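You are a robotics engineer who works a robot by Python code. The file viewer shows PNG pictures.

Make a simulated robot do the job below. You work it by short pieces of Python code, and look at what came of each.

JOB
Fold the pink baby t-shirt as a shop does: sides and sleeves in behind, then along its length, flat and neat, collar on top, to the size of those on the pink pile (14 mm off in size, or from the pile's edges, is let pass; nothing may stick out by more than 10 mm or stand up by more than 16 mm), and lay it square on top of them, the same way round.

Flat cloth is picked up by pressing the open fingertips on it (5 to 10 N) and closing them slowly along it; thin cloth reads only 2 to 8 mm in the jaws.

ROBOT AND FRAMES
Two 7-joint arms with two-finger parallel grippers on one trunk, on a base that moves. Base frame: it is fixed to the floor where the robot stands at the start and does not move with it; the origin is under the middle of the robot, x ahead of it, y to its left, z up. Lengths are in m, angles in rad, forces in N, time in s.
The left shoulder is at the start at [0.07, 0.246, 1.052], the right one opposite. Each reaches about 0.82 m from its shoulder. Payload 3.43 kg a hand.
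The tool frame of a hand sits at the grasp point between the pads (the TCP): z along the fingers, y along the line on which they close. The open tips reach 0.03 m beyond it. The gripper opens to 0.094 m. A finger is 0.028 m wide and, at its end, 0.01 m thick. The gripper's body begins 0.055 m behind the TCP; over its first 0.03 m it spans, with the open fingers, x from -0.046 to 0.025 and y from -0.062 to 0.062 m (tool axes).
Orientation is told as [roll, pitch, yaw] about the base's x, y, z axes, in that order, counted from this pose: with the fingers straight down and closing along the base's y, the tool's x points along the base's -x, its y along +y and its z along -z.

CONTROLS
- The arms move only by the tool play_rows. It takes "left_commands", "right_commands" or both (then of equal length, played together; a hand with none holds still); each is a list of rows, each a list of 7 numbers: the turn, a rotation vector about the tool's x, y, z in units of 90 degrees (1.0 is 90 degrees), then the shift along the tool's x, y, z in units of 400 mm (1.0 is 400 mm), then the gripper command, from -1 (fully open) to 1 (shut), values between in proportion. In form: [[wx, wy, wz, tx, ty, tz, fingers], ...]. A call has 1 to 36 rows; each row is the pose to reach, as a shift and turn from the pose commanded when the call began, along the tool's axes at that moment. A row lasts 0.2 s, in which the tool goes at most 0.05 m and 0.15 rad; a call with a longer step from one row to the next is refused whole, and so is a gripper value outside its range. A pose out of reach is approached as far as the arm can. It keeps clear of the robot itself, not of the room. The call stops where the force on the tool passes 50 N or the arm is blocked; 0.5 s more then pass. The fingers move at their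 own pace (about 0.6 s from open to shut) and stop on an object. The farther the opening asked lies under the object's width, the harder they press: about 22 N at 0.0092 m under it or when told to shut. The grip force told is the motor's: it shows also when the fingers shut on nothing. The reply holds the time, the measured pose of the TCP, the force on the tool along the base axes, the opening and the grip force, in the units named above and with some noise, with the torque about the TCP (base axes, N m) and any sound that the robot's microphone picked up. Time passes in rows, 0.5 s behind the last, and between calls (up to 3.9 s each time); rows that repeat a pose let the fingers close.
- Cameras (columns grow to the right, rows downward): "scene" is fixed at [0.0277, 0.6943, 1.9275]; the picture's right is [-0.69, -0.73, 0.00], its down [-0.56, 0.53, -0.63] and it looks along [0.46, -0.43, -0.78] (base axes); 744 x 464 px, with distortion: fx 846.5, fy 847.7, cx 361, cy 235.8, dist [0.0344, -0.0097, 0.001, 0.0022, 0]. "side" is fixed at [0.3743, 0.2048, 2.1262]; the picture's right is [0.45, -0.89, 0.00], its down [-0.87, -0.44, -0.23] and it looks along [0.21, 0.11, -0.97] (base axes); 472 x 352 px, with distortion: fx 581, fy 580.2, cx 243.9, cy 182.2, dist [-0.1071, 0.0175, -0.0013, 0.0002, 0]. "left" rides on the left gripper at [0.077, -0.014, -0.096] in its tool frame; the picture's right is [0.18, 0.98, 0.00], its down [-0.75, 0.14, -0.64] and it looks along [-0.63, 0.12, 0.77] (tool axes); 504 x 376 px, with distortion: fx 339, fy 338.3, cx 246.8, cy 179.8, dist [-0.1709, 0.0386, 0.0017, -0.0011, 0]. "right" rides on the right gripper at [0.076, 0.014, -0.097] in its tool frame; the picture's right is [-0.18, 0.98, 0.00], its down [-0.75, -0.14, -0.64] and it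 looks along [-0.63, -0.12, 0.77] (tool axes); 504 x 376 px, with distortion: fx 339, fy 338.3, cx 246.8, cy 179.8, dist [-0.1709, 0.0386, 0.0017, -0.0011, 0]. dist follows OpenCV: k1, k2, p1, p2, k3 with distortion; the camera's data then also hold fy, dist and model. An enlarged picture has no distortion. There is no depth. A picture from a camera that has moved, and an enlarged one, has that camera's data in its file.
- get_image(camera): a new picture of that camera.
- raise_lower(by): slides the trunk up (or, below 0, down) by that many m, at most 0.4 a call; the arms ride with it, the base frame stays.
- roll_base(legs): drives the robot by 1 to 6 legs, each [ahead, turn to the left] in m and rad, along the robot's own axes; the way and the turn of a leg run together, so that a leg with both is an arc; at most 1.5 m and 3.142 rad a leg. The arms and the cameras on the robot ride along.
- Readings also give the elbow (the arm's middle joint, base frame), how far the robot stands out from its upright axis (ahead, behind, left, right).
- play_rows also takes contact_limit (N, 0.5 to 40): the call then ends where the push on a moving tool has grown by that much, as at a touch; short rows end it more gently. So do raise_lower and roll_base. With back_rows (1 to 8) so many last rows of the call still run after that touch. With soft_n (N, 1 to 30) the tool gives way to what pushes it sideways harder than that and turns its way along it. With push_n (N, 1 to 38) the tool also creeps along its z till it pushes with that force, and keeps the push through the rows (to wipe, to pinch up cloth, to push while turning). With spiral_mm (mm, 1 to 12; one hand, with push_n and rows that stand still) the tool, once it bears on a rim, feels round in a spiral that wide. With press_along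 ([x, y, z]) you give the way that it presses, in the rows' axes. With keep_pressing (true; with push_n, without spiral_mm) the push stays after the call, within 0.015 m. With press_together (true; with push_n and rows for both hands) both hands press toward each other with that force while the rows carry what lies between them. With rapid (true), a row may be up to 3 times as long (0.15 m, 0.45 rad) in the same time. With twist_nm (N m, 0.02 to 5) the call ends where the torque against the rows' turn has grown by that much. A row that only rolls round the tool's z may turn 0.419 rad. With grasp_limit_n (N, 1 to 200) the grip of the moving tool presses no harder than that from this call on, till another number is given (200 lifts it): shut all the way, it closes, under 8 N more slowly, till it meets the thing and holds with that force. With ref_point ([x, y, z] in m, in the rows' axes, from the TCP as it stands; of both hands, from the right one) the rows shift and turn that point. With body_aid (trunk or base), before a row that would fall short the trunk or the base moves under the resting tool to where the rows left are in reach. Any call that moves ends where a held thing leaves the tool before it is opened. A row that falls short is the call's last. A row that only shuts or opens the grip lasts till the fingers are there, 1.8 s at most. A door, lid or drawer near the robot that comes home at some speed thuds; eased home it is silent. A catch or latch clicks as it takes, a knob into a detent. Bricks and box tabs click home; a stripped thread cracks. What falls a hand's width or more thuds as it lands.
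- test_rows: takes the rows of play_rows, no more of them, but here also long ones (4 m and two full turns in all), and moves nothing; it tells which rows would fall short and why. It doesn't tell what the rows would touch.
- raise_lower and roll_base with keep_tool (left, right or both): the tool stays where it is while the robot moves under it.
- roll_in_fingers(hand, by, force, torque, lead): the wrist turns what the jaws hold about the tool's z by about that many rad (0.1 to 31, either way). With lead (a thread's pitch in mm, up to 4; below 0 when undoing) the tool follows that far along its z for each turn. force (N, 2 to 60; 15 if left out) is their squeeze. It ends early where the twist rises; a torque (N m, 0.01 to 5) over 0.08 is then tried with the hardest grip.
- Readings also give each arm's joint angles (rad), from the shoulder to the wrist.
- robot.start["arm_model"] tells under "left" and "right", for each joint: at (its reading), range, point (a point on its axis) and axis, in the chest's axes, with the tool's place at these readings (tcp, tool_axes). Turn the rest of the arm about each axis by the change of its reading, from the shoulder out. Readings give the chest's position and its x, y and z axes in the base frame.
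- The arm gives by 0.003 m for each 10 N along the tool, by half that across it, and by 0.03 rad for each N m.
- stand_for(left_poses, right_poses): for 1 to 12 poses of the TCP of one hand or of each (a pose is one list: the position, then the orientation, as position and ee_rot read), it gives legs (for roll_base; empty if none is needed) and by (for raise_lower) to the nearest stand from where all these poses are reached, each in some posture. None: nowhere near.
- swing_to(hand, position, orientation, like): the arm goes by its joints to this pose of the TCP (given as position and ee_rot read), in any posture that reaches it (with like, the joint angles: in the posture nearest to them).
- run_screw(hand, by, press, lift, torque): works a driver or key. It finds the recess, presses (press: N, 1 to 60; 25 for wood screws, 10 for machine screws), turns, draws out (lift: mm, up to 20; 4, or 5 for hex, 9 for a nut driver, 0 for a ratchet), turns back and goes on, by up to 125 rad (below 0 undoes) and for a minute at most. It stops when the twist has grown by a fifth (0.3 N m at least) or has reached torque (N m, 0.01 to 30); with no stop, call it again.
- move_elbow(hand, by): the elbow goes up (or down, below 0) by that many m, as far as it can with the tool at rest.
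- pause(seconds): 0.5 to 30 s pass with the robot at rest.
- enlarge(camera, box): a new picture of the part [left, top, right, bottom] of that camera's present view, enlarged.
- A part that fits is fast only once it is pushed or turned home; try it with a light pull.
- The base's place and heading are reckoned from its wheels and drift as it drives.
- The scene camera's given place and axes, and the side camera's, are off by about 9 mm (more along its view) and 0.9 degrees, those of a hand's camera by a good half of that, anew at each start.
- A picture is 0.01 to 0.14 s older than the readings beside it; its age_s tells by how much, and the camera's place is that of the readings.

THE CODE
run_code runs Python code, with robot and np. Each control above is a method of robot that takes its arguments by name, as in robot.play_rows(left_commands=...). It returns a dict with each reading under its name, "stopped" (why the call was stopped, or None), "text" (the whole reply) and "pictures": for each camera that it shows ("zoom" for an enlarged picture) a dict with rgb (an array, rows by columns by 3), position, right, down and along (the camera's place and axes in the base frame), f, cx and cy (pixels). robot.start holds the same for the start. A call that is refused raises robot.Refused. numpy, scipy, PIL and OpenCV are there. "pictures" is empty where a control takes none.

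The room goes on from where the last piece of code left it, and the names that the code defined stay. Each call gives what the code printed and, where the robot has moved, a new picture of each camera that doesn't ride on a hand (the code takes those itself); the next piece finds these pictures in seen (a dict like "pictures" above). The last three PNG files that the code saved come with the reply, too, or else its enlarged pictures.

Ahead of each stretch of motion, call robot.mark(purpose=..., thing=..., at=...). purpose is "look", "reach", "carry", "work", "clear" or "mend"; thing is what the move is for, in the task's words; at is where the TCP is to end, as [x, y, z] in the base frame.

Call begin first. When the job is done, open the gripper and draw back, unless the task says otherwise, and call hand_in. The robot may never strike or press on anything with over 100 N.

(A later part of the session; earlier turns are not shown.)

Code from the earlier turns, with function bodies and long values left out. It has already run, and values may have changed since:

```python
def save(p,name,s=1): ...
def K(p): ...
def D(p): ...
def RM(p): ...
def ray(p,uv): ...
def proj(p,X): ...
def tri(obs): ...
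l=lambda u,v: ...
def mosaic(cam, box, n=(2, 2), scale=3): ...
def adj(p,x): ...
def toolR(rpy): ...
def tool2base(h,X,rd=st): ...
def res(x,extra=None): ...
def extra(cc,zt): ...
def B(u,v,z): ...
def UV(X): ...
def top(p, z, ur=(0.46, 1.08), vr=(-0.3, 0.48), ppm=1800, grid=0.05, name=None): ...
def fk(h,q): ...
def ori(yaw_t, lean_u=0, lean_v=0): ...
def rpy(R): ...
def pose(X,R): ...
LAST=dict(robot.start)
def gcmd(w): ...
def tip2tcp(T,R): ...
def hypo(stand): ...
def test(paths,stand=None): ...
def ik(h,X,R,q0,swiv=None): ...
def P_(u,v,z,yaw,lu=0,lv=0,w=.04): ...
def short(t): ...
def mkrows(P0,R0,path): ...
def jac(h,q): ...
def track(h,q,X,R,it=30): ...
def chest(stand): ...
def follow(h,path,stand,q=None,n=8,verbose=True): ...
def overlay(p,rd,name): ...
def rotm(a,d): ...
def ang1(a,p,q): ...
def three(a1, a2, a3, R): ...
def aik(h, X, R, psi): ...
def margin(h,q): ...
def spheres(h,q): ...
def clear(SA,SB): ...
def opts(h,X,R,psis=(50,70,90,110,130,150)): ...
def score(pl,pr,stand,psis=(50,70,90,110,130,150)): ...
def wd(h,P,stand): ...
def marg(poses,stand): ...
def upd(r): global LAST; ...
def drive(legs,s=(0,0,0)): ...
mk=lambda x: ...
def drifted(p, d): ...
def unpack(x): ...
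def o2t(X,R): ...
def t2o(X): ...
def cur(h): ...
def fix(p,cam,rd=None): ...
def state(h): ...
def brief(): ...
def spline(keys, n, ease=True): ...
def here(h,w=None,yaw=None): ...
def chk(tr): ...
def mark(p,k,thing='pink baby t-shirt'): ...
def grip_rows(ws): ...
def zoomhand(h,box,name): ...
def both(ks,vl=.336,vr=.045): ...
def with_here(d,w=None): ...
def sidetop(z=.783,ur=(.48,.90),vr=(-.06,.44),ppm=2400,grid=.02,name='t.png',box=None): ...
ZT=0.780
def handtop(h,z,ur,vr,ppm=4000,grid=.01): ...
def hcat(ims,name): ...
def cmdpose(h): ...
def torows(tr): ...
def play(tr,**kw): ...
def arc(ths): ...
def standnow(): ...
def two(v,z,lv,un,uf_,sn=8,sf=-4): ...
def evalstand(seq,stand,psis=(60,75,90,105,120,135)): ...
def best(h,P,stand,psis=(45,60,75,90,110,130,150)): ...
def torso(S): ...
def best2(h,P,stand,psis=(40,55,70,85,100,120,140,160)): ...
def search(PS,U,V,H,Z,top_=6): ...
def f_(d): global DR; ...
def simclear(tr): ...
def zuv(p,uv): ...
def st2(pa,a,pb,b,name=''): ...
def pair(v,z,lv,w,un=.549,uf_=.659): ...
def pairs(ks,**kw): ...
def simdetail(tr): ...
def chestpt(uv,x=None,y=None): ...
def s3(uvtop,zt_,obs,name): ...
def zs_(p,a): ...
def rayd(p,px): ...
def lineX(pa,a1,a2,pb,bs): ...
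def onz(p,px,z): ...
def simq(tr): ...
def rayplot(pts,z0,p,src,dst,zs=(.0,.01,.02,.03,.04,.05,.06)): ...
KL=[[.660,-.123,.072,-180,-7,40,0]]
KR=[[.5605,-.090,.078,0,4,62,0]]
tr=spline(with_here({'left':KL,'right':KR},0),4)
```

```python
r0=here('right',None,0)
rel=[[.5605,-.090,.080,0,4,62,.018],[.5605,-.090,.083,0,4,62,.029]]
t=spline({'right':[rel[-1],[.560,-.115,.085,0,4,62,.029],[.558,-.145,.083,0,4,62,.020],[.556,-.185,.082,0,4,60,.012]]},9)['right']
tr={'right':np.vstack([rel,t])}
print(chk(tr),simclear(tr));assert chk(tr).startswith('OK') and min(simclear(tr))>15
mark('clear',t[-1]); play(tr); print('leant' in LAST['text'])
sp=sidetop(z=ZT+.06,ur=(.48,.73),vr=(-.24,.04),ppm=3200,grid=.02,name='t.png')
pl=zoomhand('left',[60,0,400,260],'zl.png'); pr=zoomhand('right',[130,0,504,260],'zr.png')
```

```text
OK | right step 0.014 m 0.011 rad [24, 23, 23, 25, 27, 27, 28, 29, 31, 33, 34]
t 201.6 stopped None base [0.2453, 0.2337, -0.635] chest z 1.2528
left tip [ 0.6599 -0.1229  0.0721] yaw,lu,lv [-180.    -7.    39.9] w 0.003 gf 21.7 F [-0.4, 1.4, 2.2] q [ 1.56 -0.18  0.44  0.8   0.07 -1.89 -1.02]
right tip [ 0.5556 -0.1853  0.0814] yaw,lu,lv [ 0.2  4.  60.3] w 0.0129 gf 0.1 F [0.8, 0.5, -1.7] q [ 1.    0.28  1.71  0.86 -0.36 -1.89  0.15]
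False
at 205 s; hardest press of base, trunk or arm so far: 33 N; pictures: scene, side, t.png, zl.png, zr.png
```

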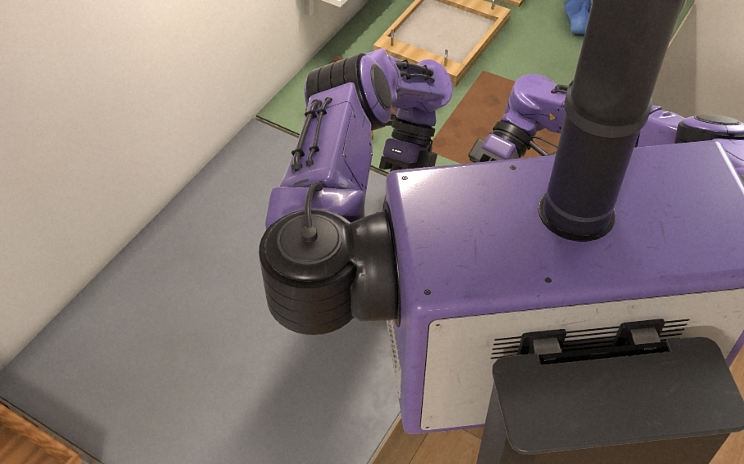

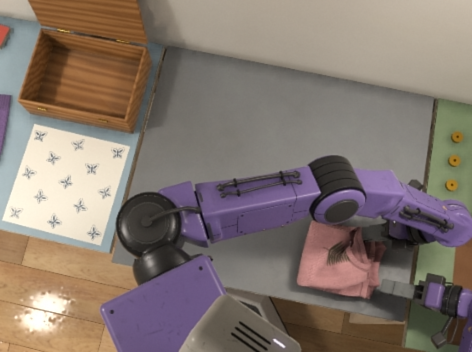

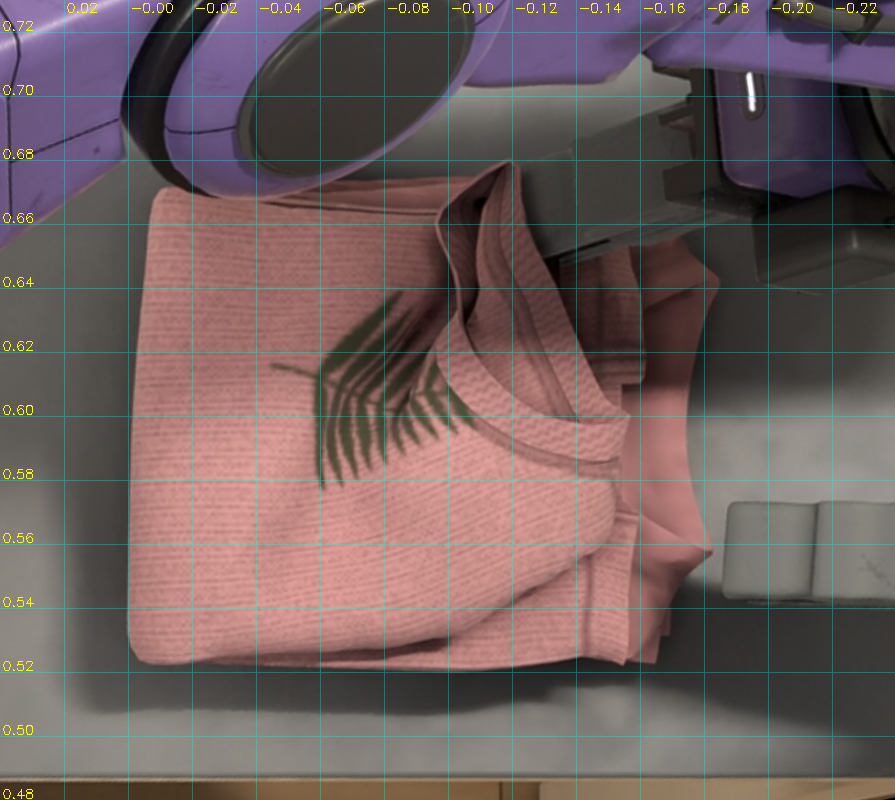

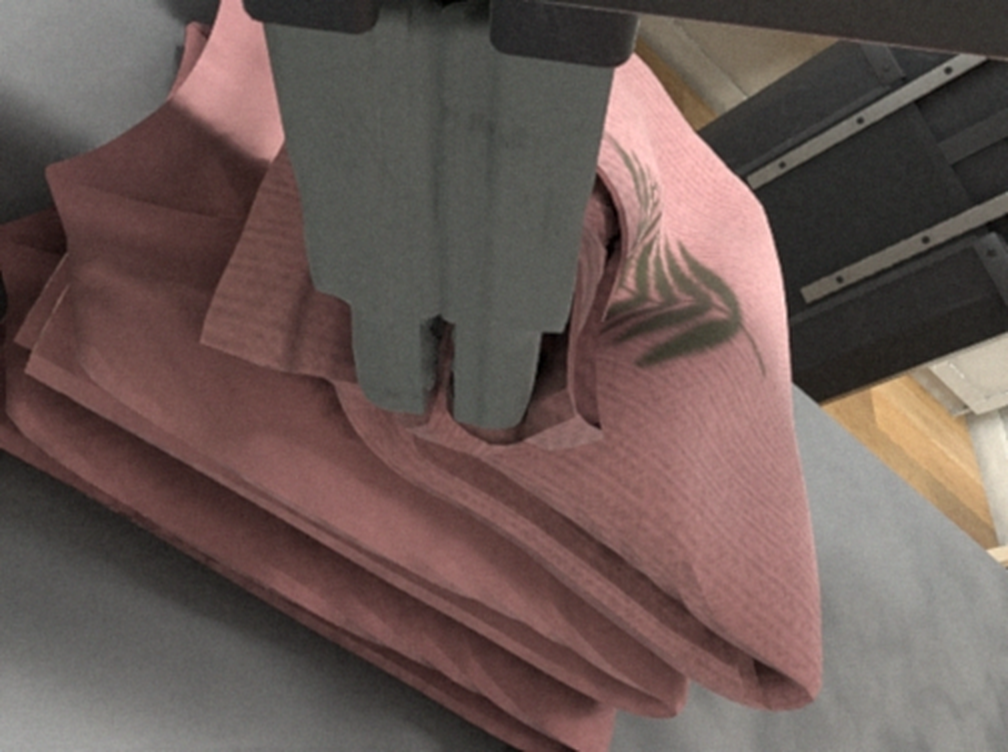

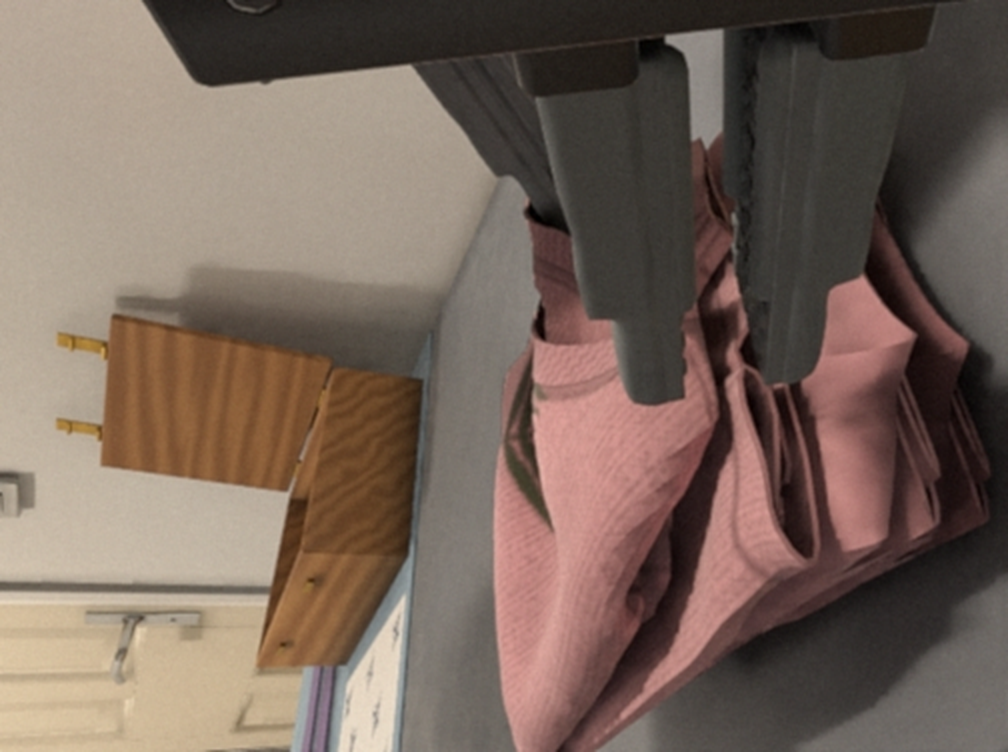

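```python
rel=[[.660,-.124,.074,-180,-7,40,.016],[.660,-.126,.078,-180,-7,40,.031]]
t=spline({'left':[rel[-1],[.660,-.140,.091,-180,-7,38,.032],[.662,-.152,.108,-180,-7,30,.030],[.664,-.150,.130,-180,-6,18,.022]]},7)['left']
tr={'left':np.vstack([rel,t])}
print(chk(tr),simclear(tr));assert chk(tr).startswith('OK') and min(simclear(tr))>15
mark('clear',t[-1]); play(tr); print('leant' in LAST['text'])
sp=sidetop(z=ZT+.06,ur=(.48,.73),vr=(-.24,.04),ppm=3200,grid=.02,name='t.png')
pl=zoomhand('left',[60,0,400,260],'zl.png'); pr=zoomhand('right',[130,0,504,260],'zr.png')
```

```text
OK | left_ step 0.012 m 0.084 rad [35, 35, 34, 33, 35, 40, 46, 52, 57]
t 208.4 stopped None base [0.2453, 0.2337, -0.635] chest z 1.2528
left tip [ 0.6635 -0.1506  0.1301] yaw,lu,lv [180.   -6.2  18.1] w 0.0213 gf 0.0 F [-0.1, 0.4, 0.8] q [ 1.96 -0.01  0.51  1.34 -0.18 -1.3  -1.21]
right tip [ 0.5556 -0.1854  0.0814] yaw,lu,lv [ 0.1  3.9 60.3] w 0.0129 gf 0.0 F [0.6, 0.4, -1.6] q [ 1.    0.28  1.71  0.86 -0.36 -1.89  0.15]
False
at 208 s; hardest press of base, trunk or arm so far: 33 N; pictures: scene, side, t.png, zl.png, zr.png
```

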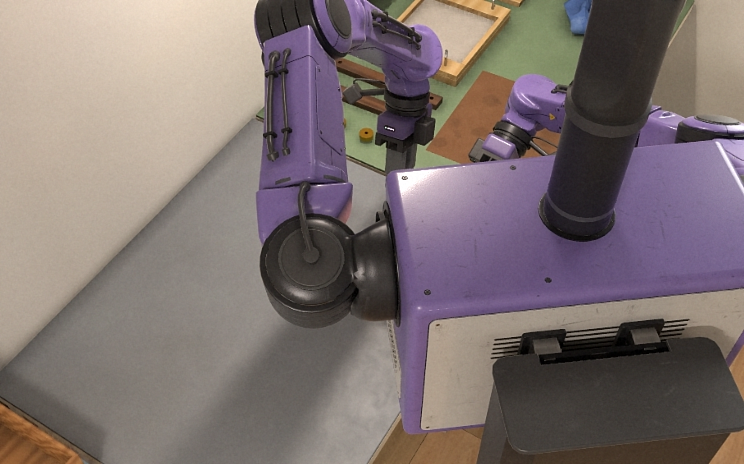

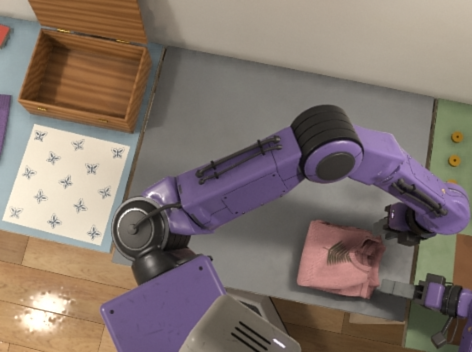

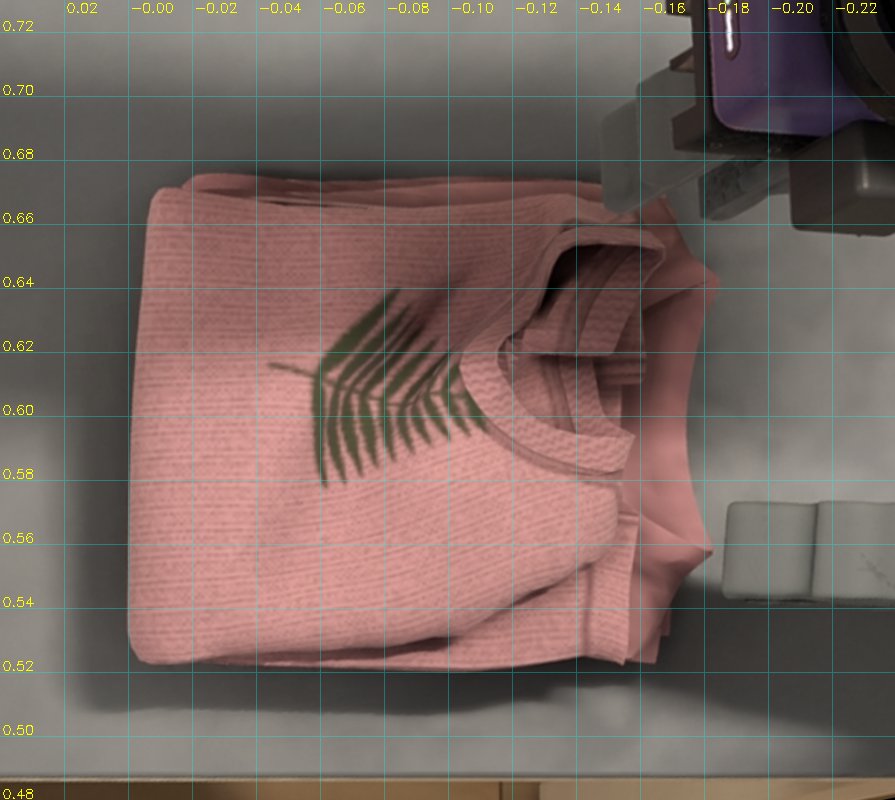

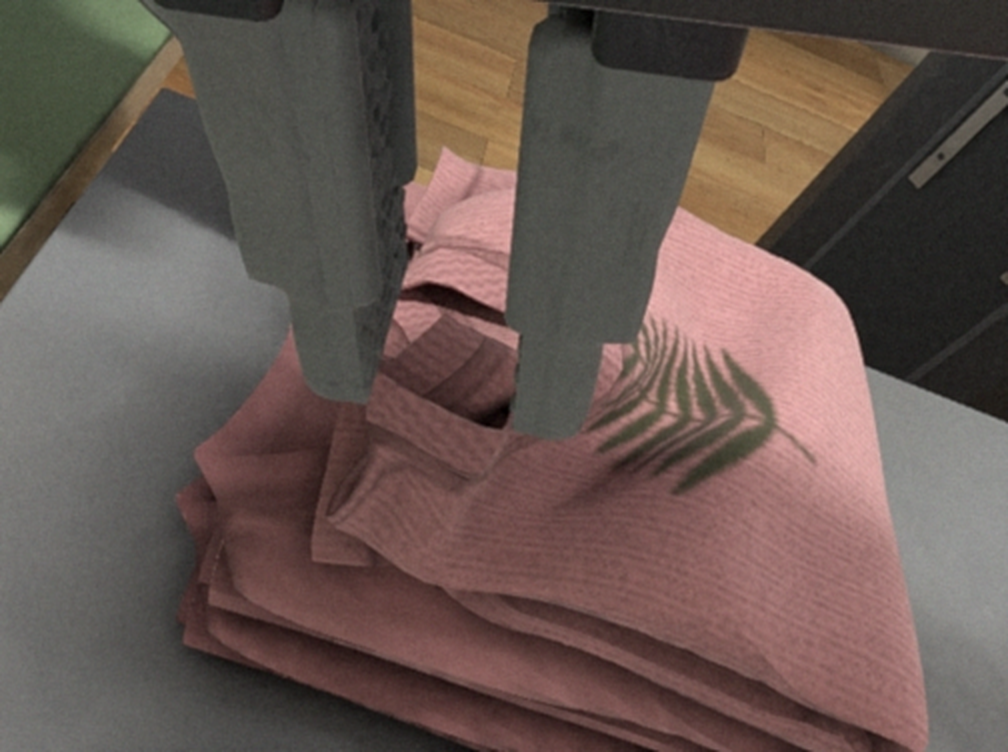

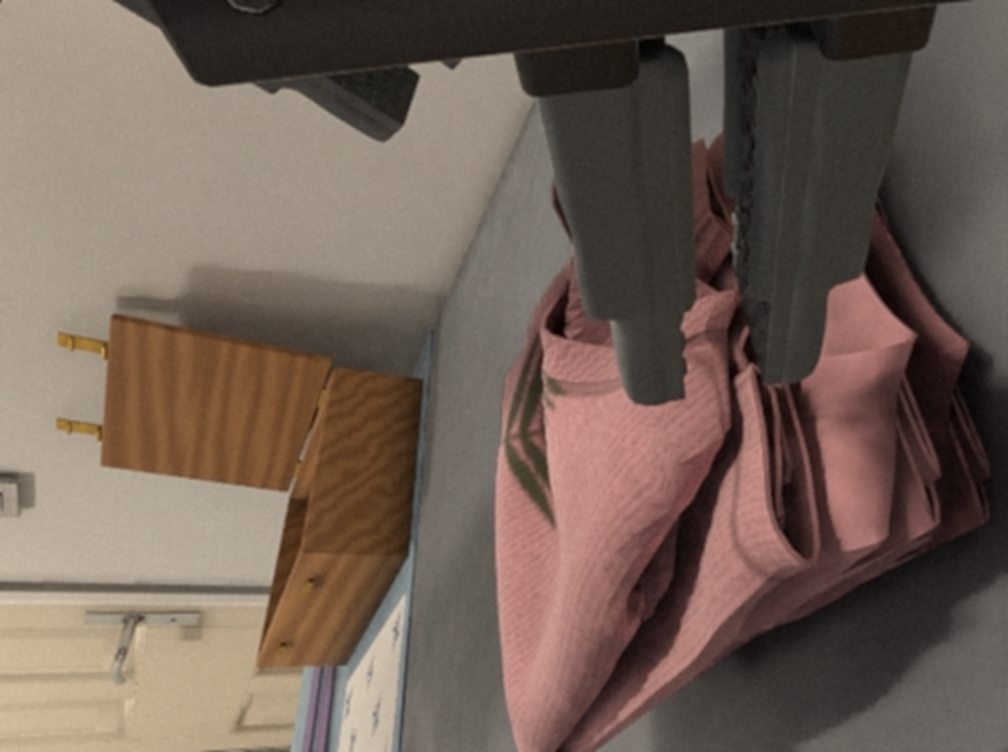

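```python
sp=sidetop(z=ZT+.07,ur=(.51,.69),vr=(-.20,.01),ppm=4700,grid=.01,name='t.png')
pl=zoomhand('left',[150,50,340,230],'zl.png'); pr=zoomhand('right',[140,0,340,200],'zr.png')
plf=fix(pl,'left');prf=fix(pr,'right')
print(UV(np.array(plf['position']))-[0,0,ZT],UV(np.array(prf['position']))-[0,0,ZT])
```

```text
[ 0.75262352 -0.17213861  0.2428204 ] [ 0.46524591 -0.28514426  0.15451691]
at 208 s; hardest press of base, trunk or arm so far: 33 N; pictures: t.png, zl.png, zr.png
```

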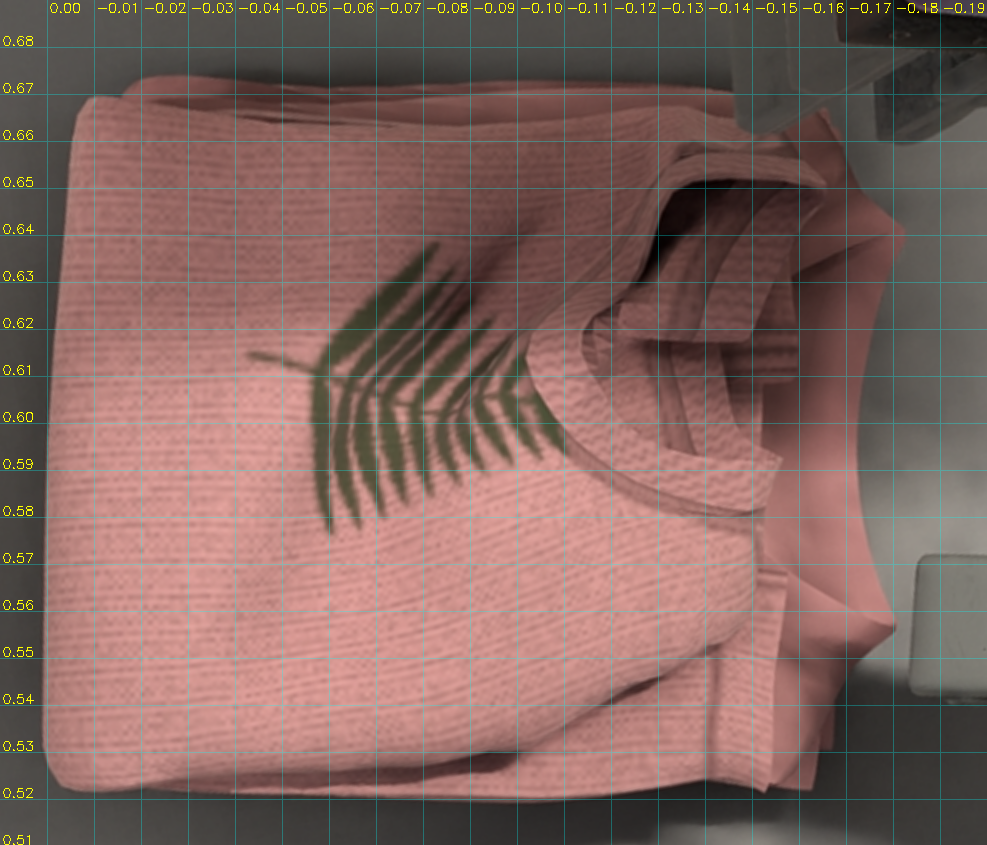

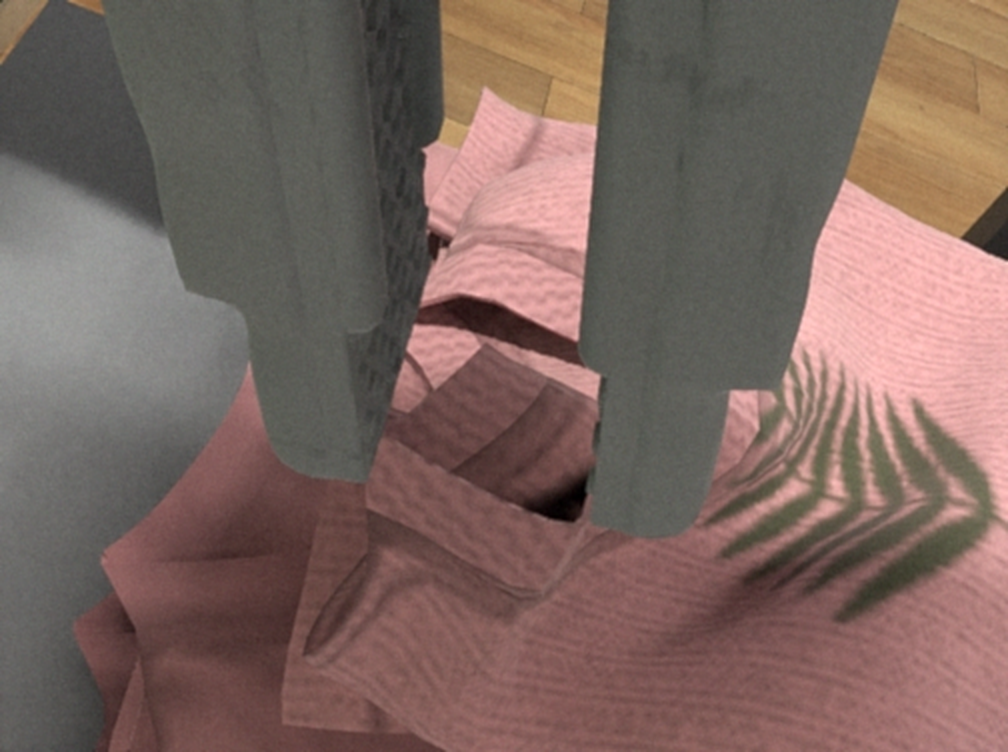

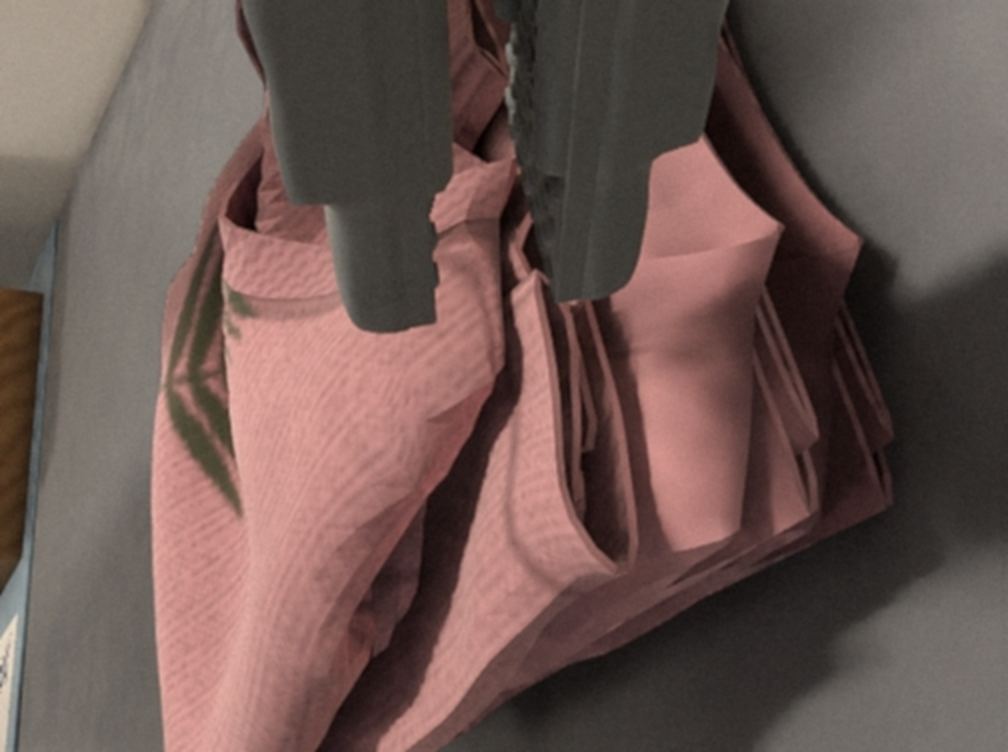

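```python
s3((.5925,-.156),.07,[(prf,(513,160))],'near collar tip')
s3((.5805,-.152),.07,[(prf,(498,218)),(plf,(455,243))],'near band seam at shoulder')
s3((.651,-.1655),.07,[(plf,(368,480))],'far collar tip')
s3((.6175,-.149),.07,[(plf,(483,345))],'tuck in back band')
s3((.6105,-.0585),.07,[(plf,(988,508)),(prf,(166,387))],'fern base')
s3((.577,-.060),.07,[(plf,(915,400)),(prf,(240,515))],'near leaf 1')
s3((.638,-.083),.07,[(plf,(838,620))],'far leaf 1')
s3((.582,-.0765),.07,[(plf,(845,380))],'near leaf 4')
s3((.6025,-.0785),.07,[(plf,(860,508))],'stem mid')
s3((.5685,-.1575),.07,[(prf,(535,272))],'near flap inner corner')
s3((.5215,-.153),.07,[(prf,(617,573)),(plf,(485,88))],'near hem corner')
s3((.556,-.1805),.07,[(prf,(782,227))],'pile near collar tip')
s3((.640,-.1825),.07,[(plf,(105,557))],'pile far collar tip')
pts=[(.556,-.147),(.6135,-.102),(.618,-.114),(.545,-.128),(.53,-.098),(.594,-.135)]
rayplot(pts,.07,prf,'zr.png','zb.png',zs=(.05,.06,.07,.08,.09,.10))
pts=[(.652,-.140),(.6135,-.102),(.661,-.160),(.667,-.135),(.594,-.135)]
rayplot(pts,.07,plf,'zl.png','za.png',zs=(.05,.06,.07,.08,.09,.10))
```

```text
near collar tip [ 0.5732 -0.1022  0.0251] [[100.2, -78.5], [6.5, -145.4]]
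near band seam at shoulder [ 0.5571 -0.1182  0.0342] [[141.7, -53.4], [-10.1, -134.2], [-65.6, -29.6]]
far collar tip [ 0.5679 -0.1115 -0.0587] [[60.1, 31.2], [-49.7, -38.7]]
tuck in back band [ 0.5411 -0.0967 -0.0247] [[63.0, 33.5], [-51.6, -39.9]]
fern base [ 0.5794 -0.0254  0.0582] [[76.9, -79.9], [-32.1, 11.2], [-19.7, -97.7]]
near leaf 1 [ 0.5523 -0.0277  0.0436] [[73.9, -63.7], [-37.4, -6.1], [-18.9, -95.1]]
far leaf 1 [ 0.5648 -0.0218 -0.0314] [[0.1, 0.2], [-0.3, -0.3]]
near leaf 4 [ 0.5189 -0.0255 -0.005 ] [[19.8, 18.1], [-17.6, -17.0]]
stem mid [ 0.5387 -0.0198 -0.0212] [[3.7, 3.9], [-3.5, -3.9]]
near flap inner corner [ 0.5574 -0.0964  0.0176] [[82.8, -79.9], [0.2, -135.6]]
near hem corner [ 0.507  -0.1141  0.0233] [[123.5, -27.7], [-7.1, -116.8], [-65.0, -48.8]]
pile near collar tip [ 0.5536 -0.1216 -0.0249] [[90.1, -78.9], [-0.4, -143.0]]
pile far collar tip [ 0.5727 -0.1512 -0.131 ] [[94.1, 28.2], [-75.2, -41.5]]
at 208 s; hardest press of base, trunk or arm so far: 33 N; pictures: zb.png, za.png
```

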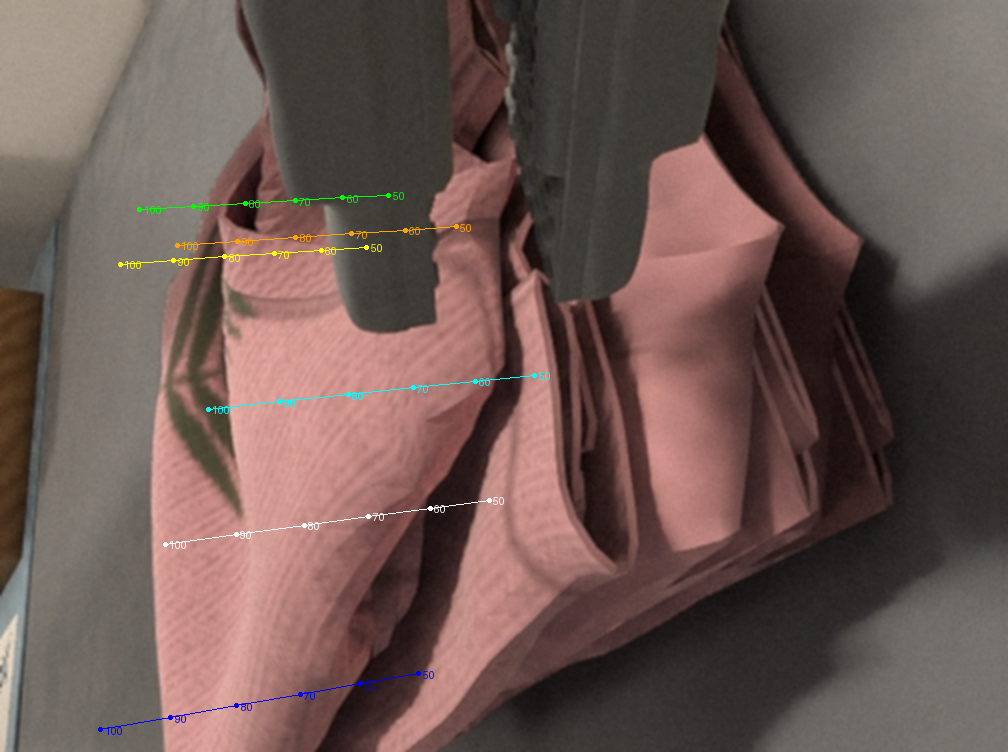

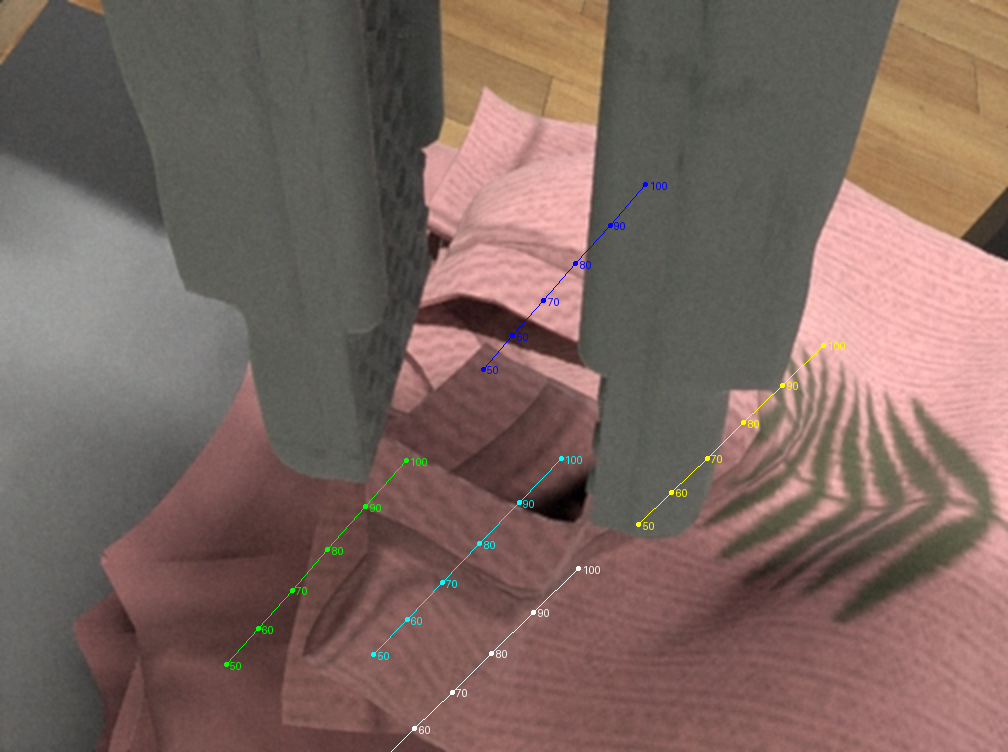

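```python
Z=ZT+.07
s3((.5925,-.156),Z,[(prf,(513,160))],'near collar tip')
s3((.5805,-.152),Z,[(prf,(498,218)),(plf,(455,243))],'near band seam at shoulder')
s3((.651,-.1655),Z,[(plf,(368,480))],'far collar tip')
s3((.6175,-.149),Z,[(plf,(483,345))],'tuck in back band')
s3((.6105,-.0585),Z,[(plf,(988,508)),(prf,(166,387))],'fern base')
s3((.577,-.060),Z,[(plf,(915,400)),(prf,(240,515))],'near leaf 1')
s3((.638,-.083),Z,[(plf,(838,620))],'far leaf 1')
s3((.582,-.0765),Z,[(plf,(845,380))],'near leaf 4')
s3((.6025,-.0785),Z,[(plf,(860,508))],'stem mid')
s3((.5685,-.1575),Z,[(prf,(535,272))],'near flap inner corner')
s3((.5215,-.153),Z,[(prf,(617,573)),(plf,(485,88))],'near hem corner')
s3((.556,-.1805),Z,[(prf,(782,227))],'pile near collar tip')
s3((.640,-.1825),Z,[(plf,(105,557))],'pile far collar tip')
```

```text
near collar tip [ 0.5953 -0.1599  0.0502] [[-0.1, -0.2], [-0.0, -0.1]]
near band seam at shoulder [ 0.5815 -0.1547  0.0575] [[0.2, 1.4], [10.1, -8.4], [10.9, -5.1]]
far collar tip [ 0.6492 -0.1591  0.0857] [[-6.6, -3.8], [8.6, 7.8]]
tuck in back band [ 0.6163 -0.1459  0.0802] [[-2.3, -1.4], [2.5, 2.2]]
fern base [ 0.609  -0.0563  0.0783] [[-2.5, -0.1], [4.3, 0.3], [2.1, 0.7]]
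near leaf 1 [ 0.5779 -0.0601  0.064 ] [[-1.3, -0.6], [3.0, -0.2], [1.9, -0.7]]
far leaf 1 [ 0.6376 -0.0814  0.0758] [[-1.5, -1.7], [2.0, 2.4]]
near leaf 4 [ 0.5826 -0.0763  0.0679] [[-1.1, -1.0], [1.1, 1.1]]
stem mid [ 0.6058 -0.0753  0.0663] [[-7.3, -7.8], [9.2, 10.3]]
near flap inner corner [ 0.5706 -0.1609  0.0527] [[-0.3, -0.0], [0.0, 0.3]]
near hem corner [ 0.5236 -0.156   0.0496] [[-2.2, -1.4], [2.8, -3.6], [4.1, 0.4]]
pile near collar tip [ 0.5613 -0.1901  0.0286] [[1.1, -1.4], [-0.3, -2.8]]
pile far collar tip [ 0.6468 -0.1891  0.0333] [[-3.3, -1.4], [3.8, 2.8]]
at 208 s; hardest press of base, trunk or arm so far: 33 N; pictures: none, as the robot has not moved
```

```python
r0=here('right',None,0);l0=here('left',None,-180)
def seq(parts):
    return {h:np.vstack([p[h] for p in parts]) for h in parts[0]}
LU=-15;RU=13
A=spline({'left':[l0,[.660,-.143,.127,-180,-10,15,.012],[.652,-.130,.108,-180,LU,9,0],[.650,-.127,.0735,-180,LU,6,0]],
          'right':[r0,[.562,-.170,.104,3,8,38,.006],[.576,-.138,.102,9,RU,12,0],[.577,-.135,.067,10,RU,6,0]]},12)
Bq=spline({'left':[A['left'][-1],[.653,-.142,.0705,-180,LU+3,6,0]],'right':[A['right'][-1],[.555,-.156,.0655,-10,RU-4,6,0]]},6)
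C=spline({'left':[Bq['left'][-1],[.654,-.144,.090,-180,LU+3,9,0],[.660,-.158,.118,-180,-9,22,0]],'right':[Bq['right'][-1],[.554,-.158,.086,-9,RU-4,10,0],[.550,-.178,.108,-3,7,28,0]]},5)
tr=seq([A,Bq,C])
print(chk(tr));print(simclear(tr))
```

```text
OK | left_ step 0.017 m 0.074 rad | right step 0.017 m 0.122 rad
[53, 48, 43, 40, 38, 38, 39, 35, 30, 26, 24, 23, 26, 30, 35, 35, 36, 36, 38, 41, 44, 45, 44]
at 208 s; hardest press of base, trunk or arm so far: 33 N; pictures: scene, side
```

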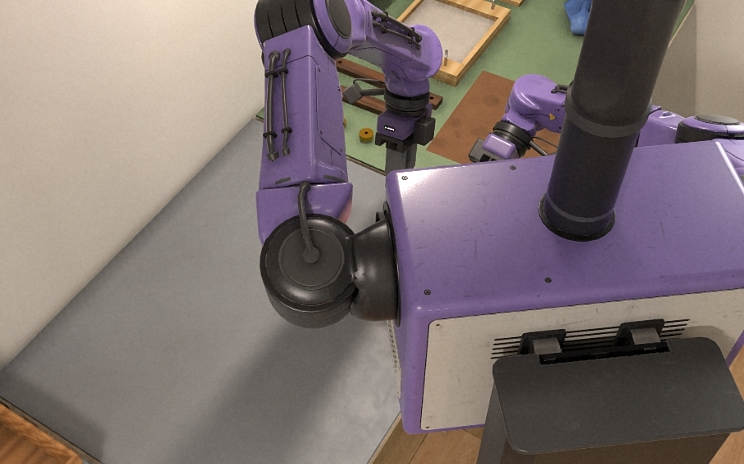

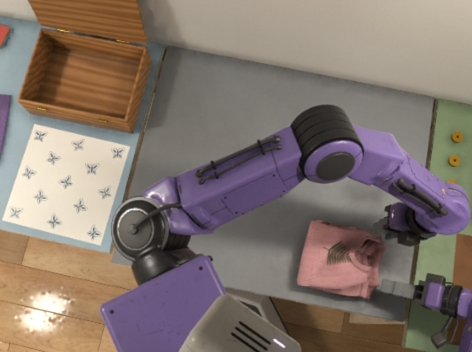

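```python
tr=seq([A,Bq])
mark('work',tr['right'][-1],'shoulders of the pink baby t-shirt'); play(tr); print('leant' in LAST['text'])
sp=sidetop(z=ZT+.06,ur=(.48,.73),vr=(-.24,.04),ppm=3200,grid=.02,name='t.png')
pl=zoomhand('left',[90,0,370,240],'zl.png'); pr=zoomhand('right',[130,0,410,240],'zr.png')
plf=fix(pl,'left');prf=fix(pr,'right')
```

```text
t 212.5 stopped None base [0.2453, 0.2337, -0.635] chest z 1.2536
left tip [ 0.6533 -0.1412  0.07  ] yaw,lu,lv [179.9 -12.    6.1] w 0.0 gf 16.2 F [-0.1, 0.3, 1.0] q [ 1.88  0.13  0.52  1.49 -0.39 -0.88 -1.37]
right tip [ 0.5554 -0.1554  0.0656] yaw,lu,lv [-9.8  9.   5.9] w 0.0 gf 17.4 F [0.9, 0.7, -1.4] q [ 1.18  0.45  1.44  1.75 -1.57 -1.37  1.03]
False
at 213 s; hardest press of base, trunk or arm so far: 33 N; pictures: scene, side, t.png, zl.png, zr.png
```

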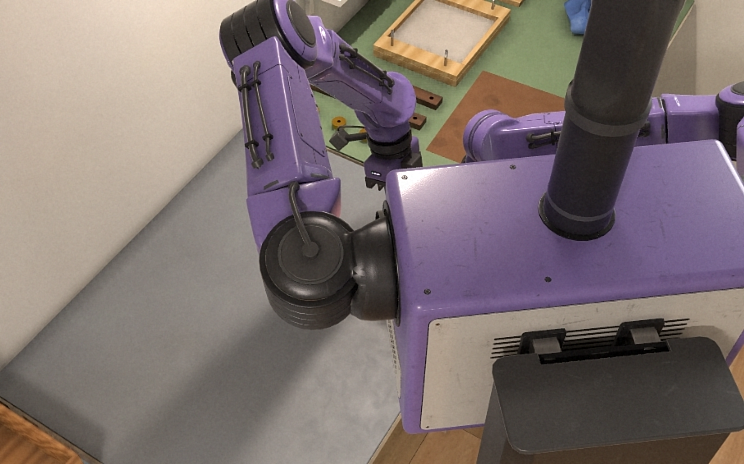

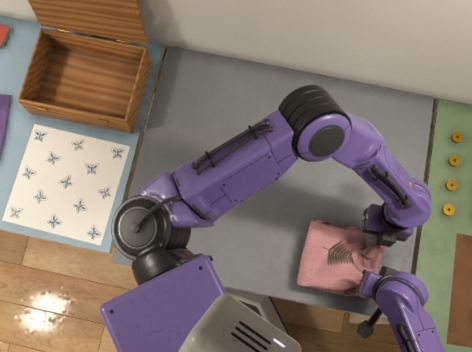

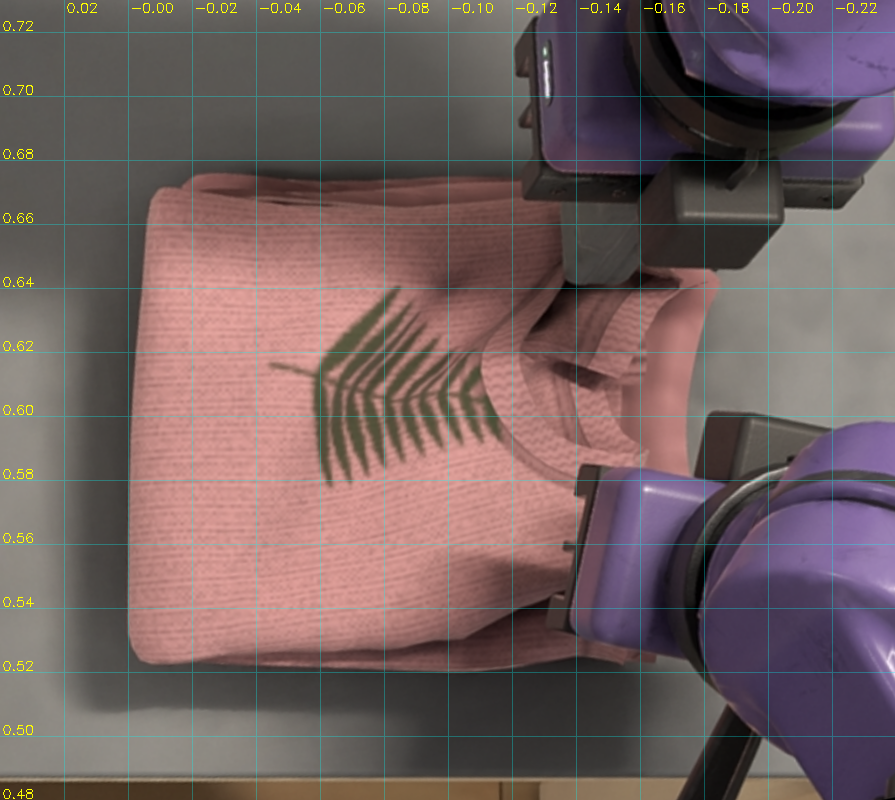

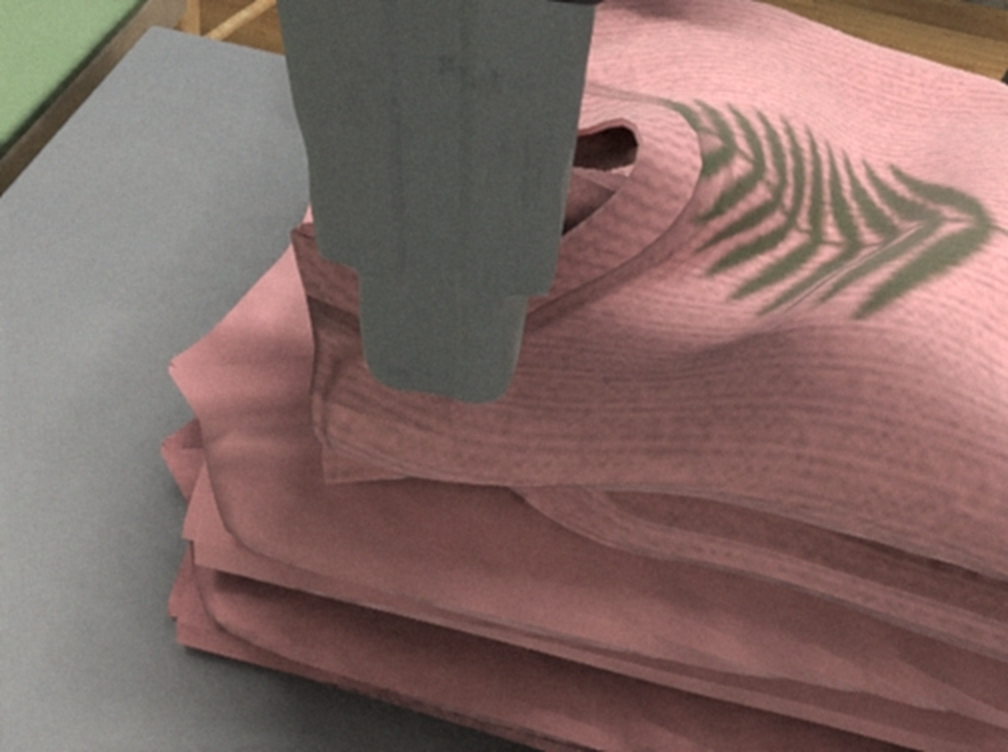

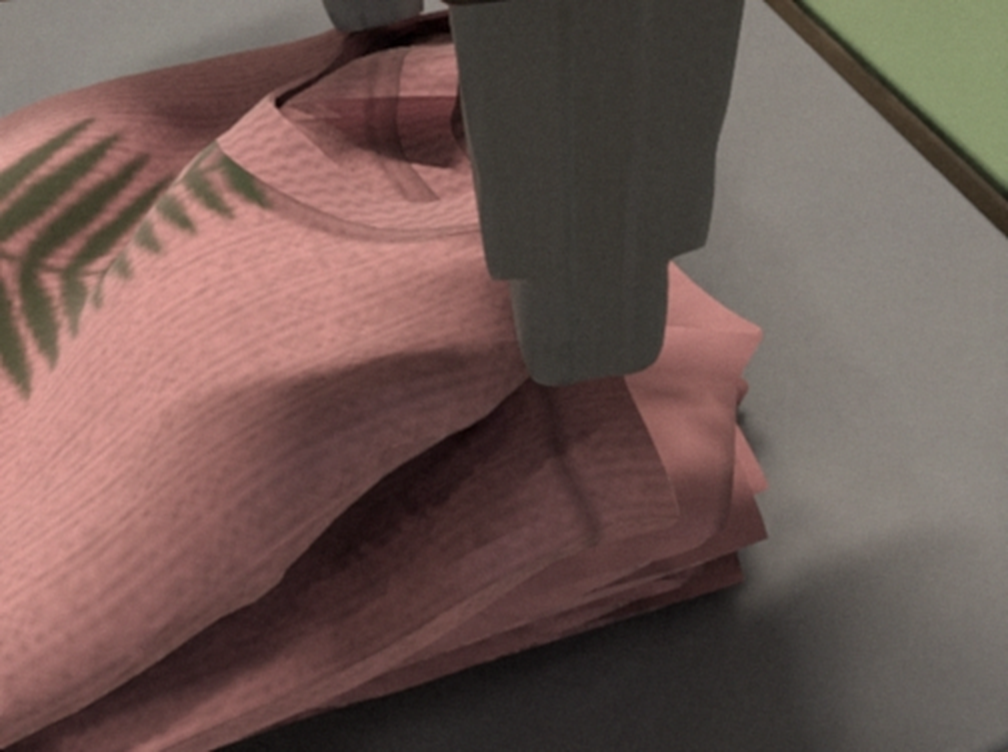

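```python
r0=here('right',0,0);l0=here('left',0,-180)
A=spline({'left':[l0,[.6535,-.142,.068,-180,-12,6,0],[.654,-.144,.064,-180,-11,5,0],[.654,-.145,.0605,-180,-10,4,0]],
          'right':[r0,[.556,-.153,.081,-4,9,6,0],[.569,-.136,.084,6,10,4,0],[.570,-.134,.0595,8,10,3,0]]},8)
tr=A
print(chk(tr),simclear(tr));assert chk(tr).startswith('OK') and min(simclear(tr))>17
mark('reach',tr['right'][-1],'near shoulder of the pink baby t-shirt'); play(tr); print('leant' in LAST['text'])
pl=zoomhand('left',[90,0,370,240],'zl.png'); pr=zoomhand('right',[130,0,410,240],'zr.png')
```

```text
OK | left_ step 0.002 m 0.011 rad | right step 0.012 m 0.073 rad [37, 38, 39, 35, 28, 26, 23, 21]
t 214.8 stopped None base [0.2453, 0.2337, -0.635] chest z 1.2522
left tip [ 0.6543 -0.1454  0.0608] yaw,lu,lv [-179.7  -10.     4. ] w 0.0 gf 15.9 F [0.4, 0.2, 1.4] q [ 1.88  0.11  0.5   1.51 -0.44 -0.8  -1.36]
right tip [ 0.5699 -0.1345  0.0596] yaw,lu,lv [ 7.8 10.2  3.1] w 0.0 gf 17.4 F [0.2, 0.4, -0.7] q [ 1.19  0.37  1.4   1.74 -1.64 -1.37  0.83]
False
at 215 s; hardest press of base, trunk or arm so far: 33 N; pictures: scene, side, zl.png, zr.png
```

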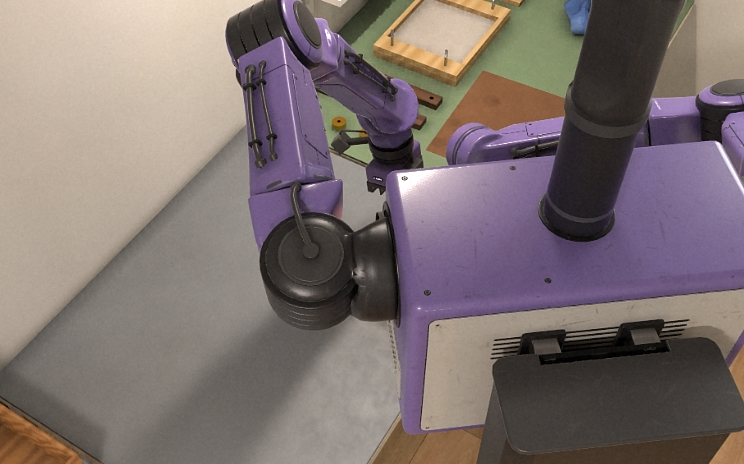

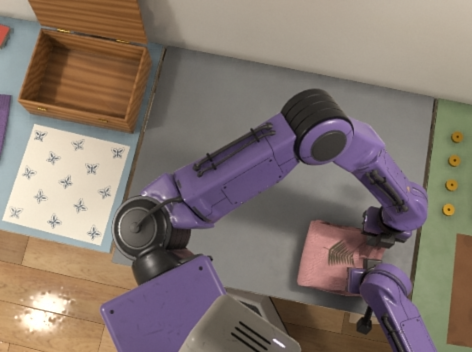

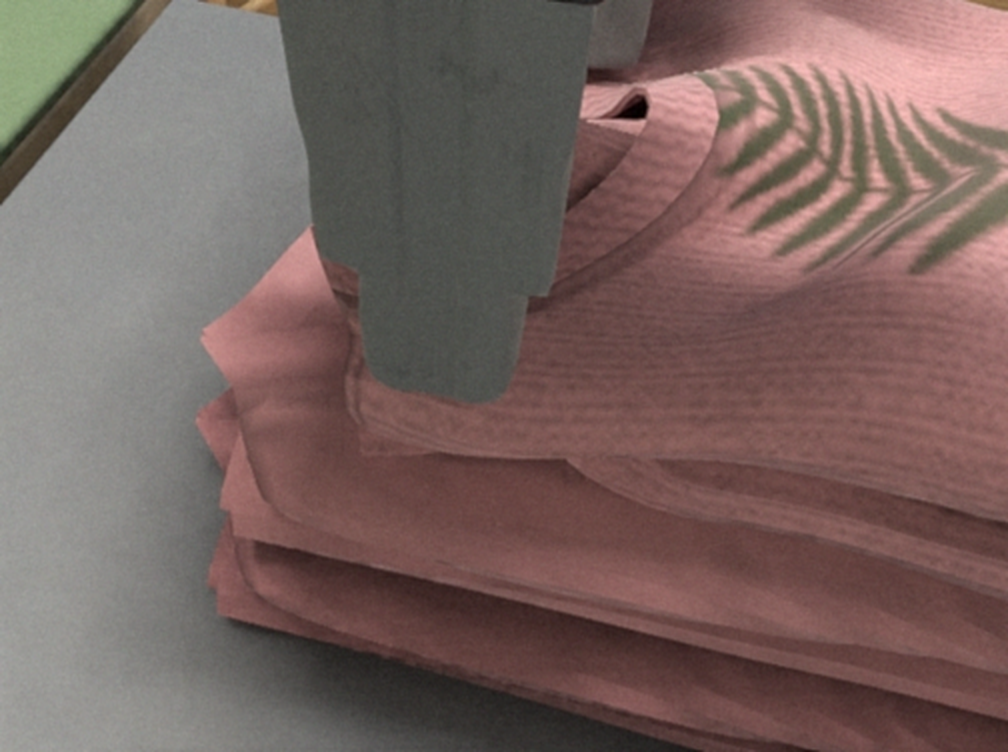

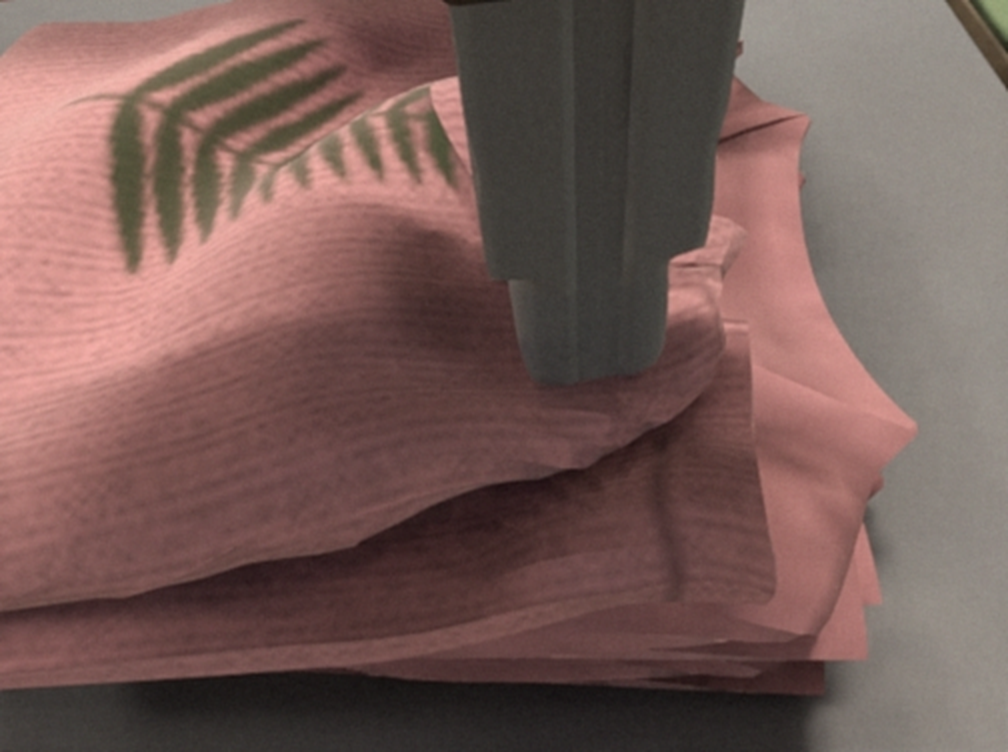

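```python
r0=here('right',0,0);l0=here('left',0,-180)
tr=spline({'left':[l0,[.654,-.145,.0565,-180,-10,4,0],[.654,-.145,.056,-180,-10,4,0],[.654,-.145,.056,-180,-10,4,0]],
          'right':[r0,[.568,-.1355,.0565,7,9,3,0],[.559,-.143,.056,0,7,3,0],[.548,-.151,.0555,-9,5,3,0]]},8)
print(chk(tr),simclear(tr));assert chk(tr).startswith('OK') and min(simclear(tr))>17
mark('work',tr['right'][-1],'near shoulder of the pink baby t-shirt'); play(tr); print('leant' in LAST['text'])
sp=sidetop(z=ZT+.06,ur=(.48,.73),vr=(-.24,.04),ppm=3200,grid=.02,name='t.png')
pl=zoomhand('left',[90,0,370,240],'zl.png'); pr=zoomhand('right',[130,0,410,240],'zr.png')
plf=fix(pl,'left');prf=fix(pr,'right')
```

```text
OK | left_ step 0.004 m 0.006 rad | right step 0.004 m 0.054 rad [22, 23, 26, 30, 31, 31, 32, 33]
t 217.0 stopped None base [0.2453, 0.2337, -0.635] chest z 1.2533
left tip [ 0.6539 -0.145   0.0557] yaw,lu,lv [179.8 -10.    4.1] w 0.0 gf 15.9 F [-0.1, 0.3, 1.6] q [ 1.86  0.1   0.5   1.5  -0.44 -0.8  -1.37]
right tip [ 0.548  -0.1511  0.0556] yaw,lu,lv [-8.8  5.   2.8] w 0.0 gf 17.5 F [0.6, 1.0, -0.4] q [ 1.21  0.39  1.38  1.73 -1.55 -1.44  1.09]
False
at 217 s; hardest press of base, trunk or arm so far: 33 N; pictures: scene, side, t.png, zl.png, zr.png
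```

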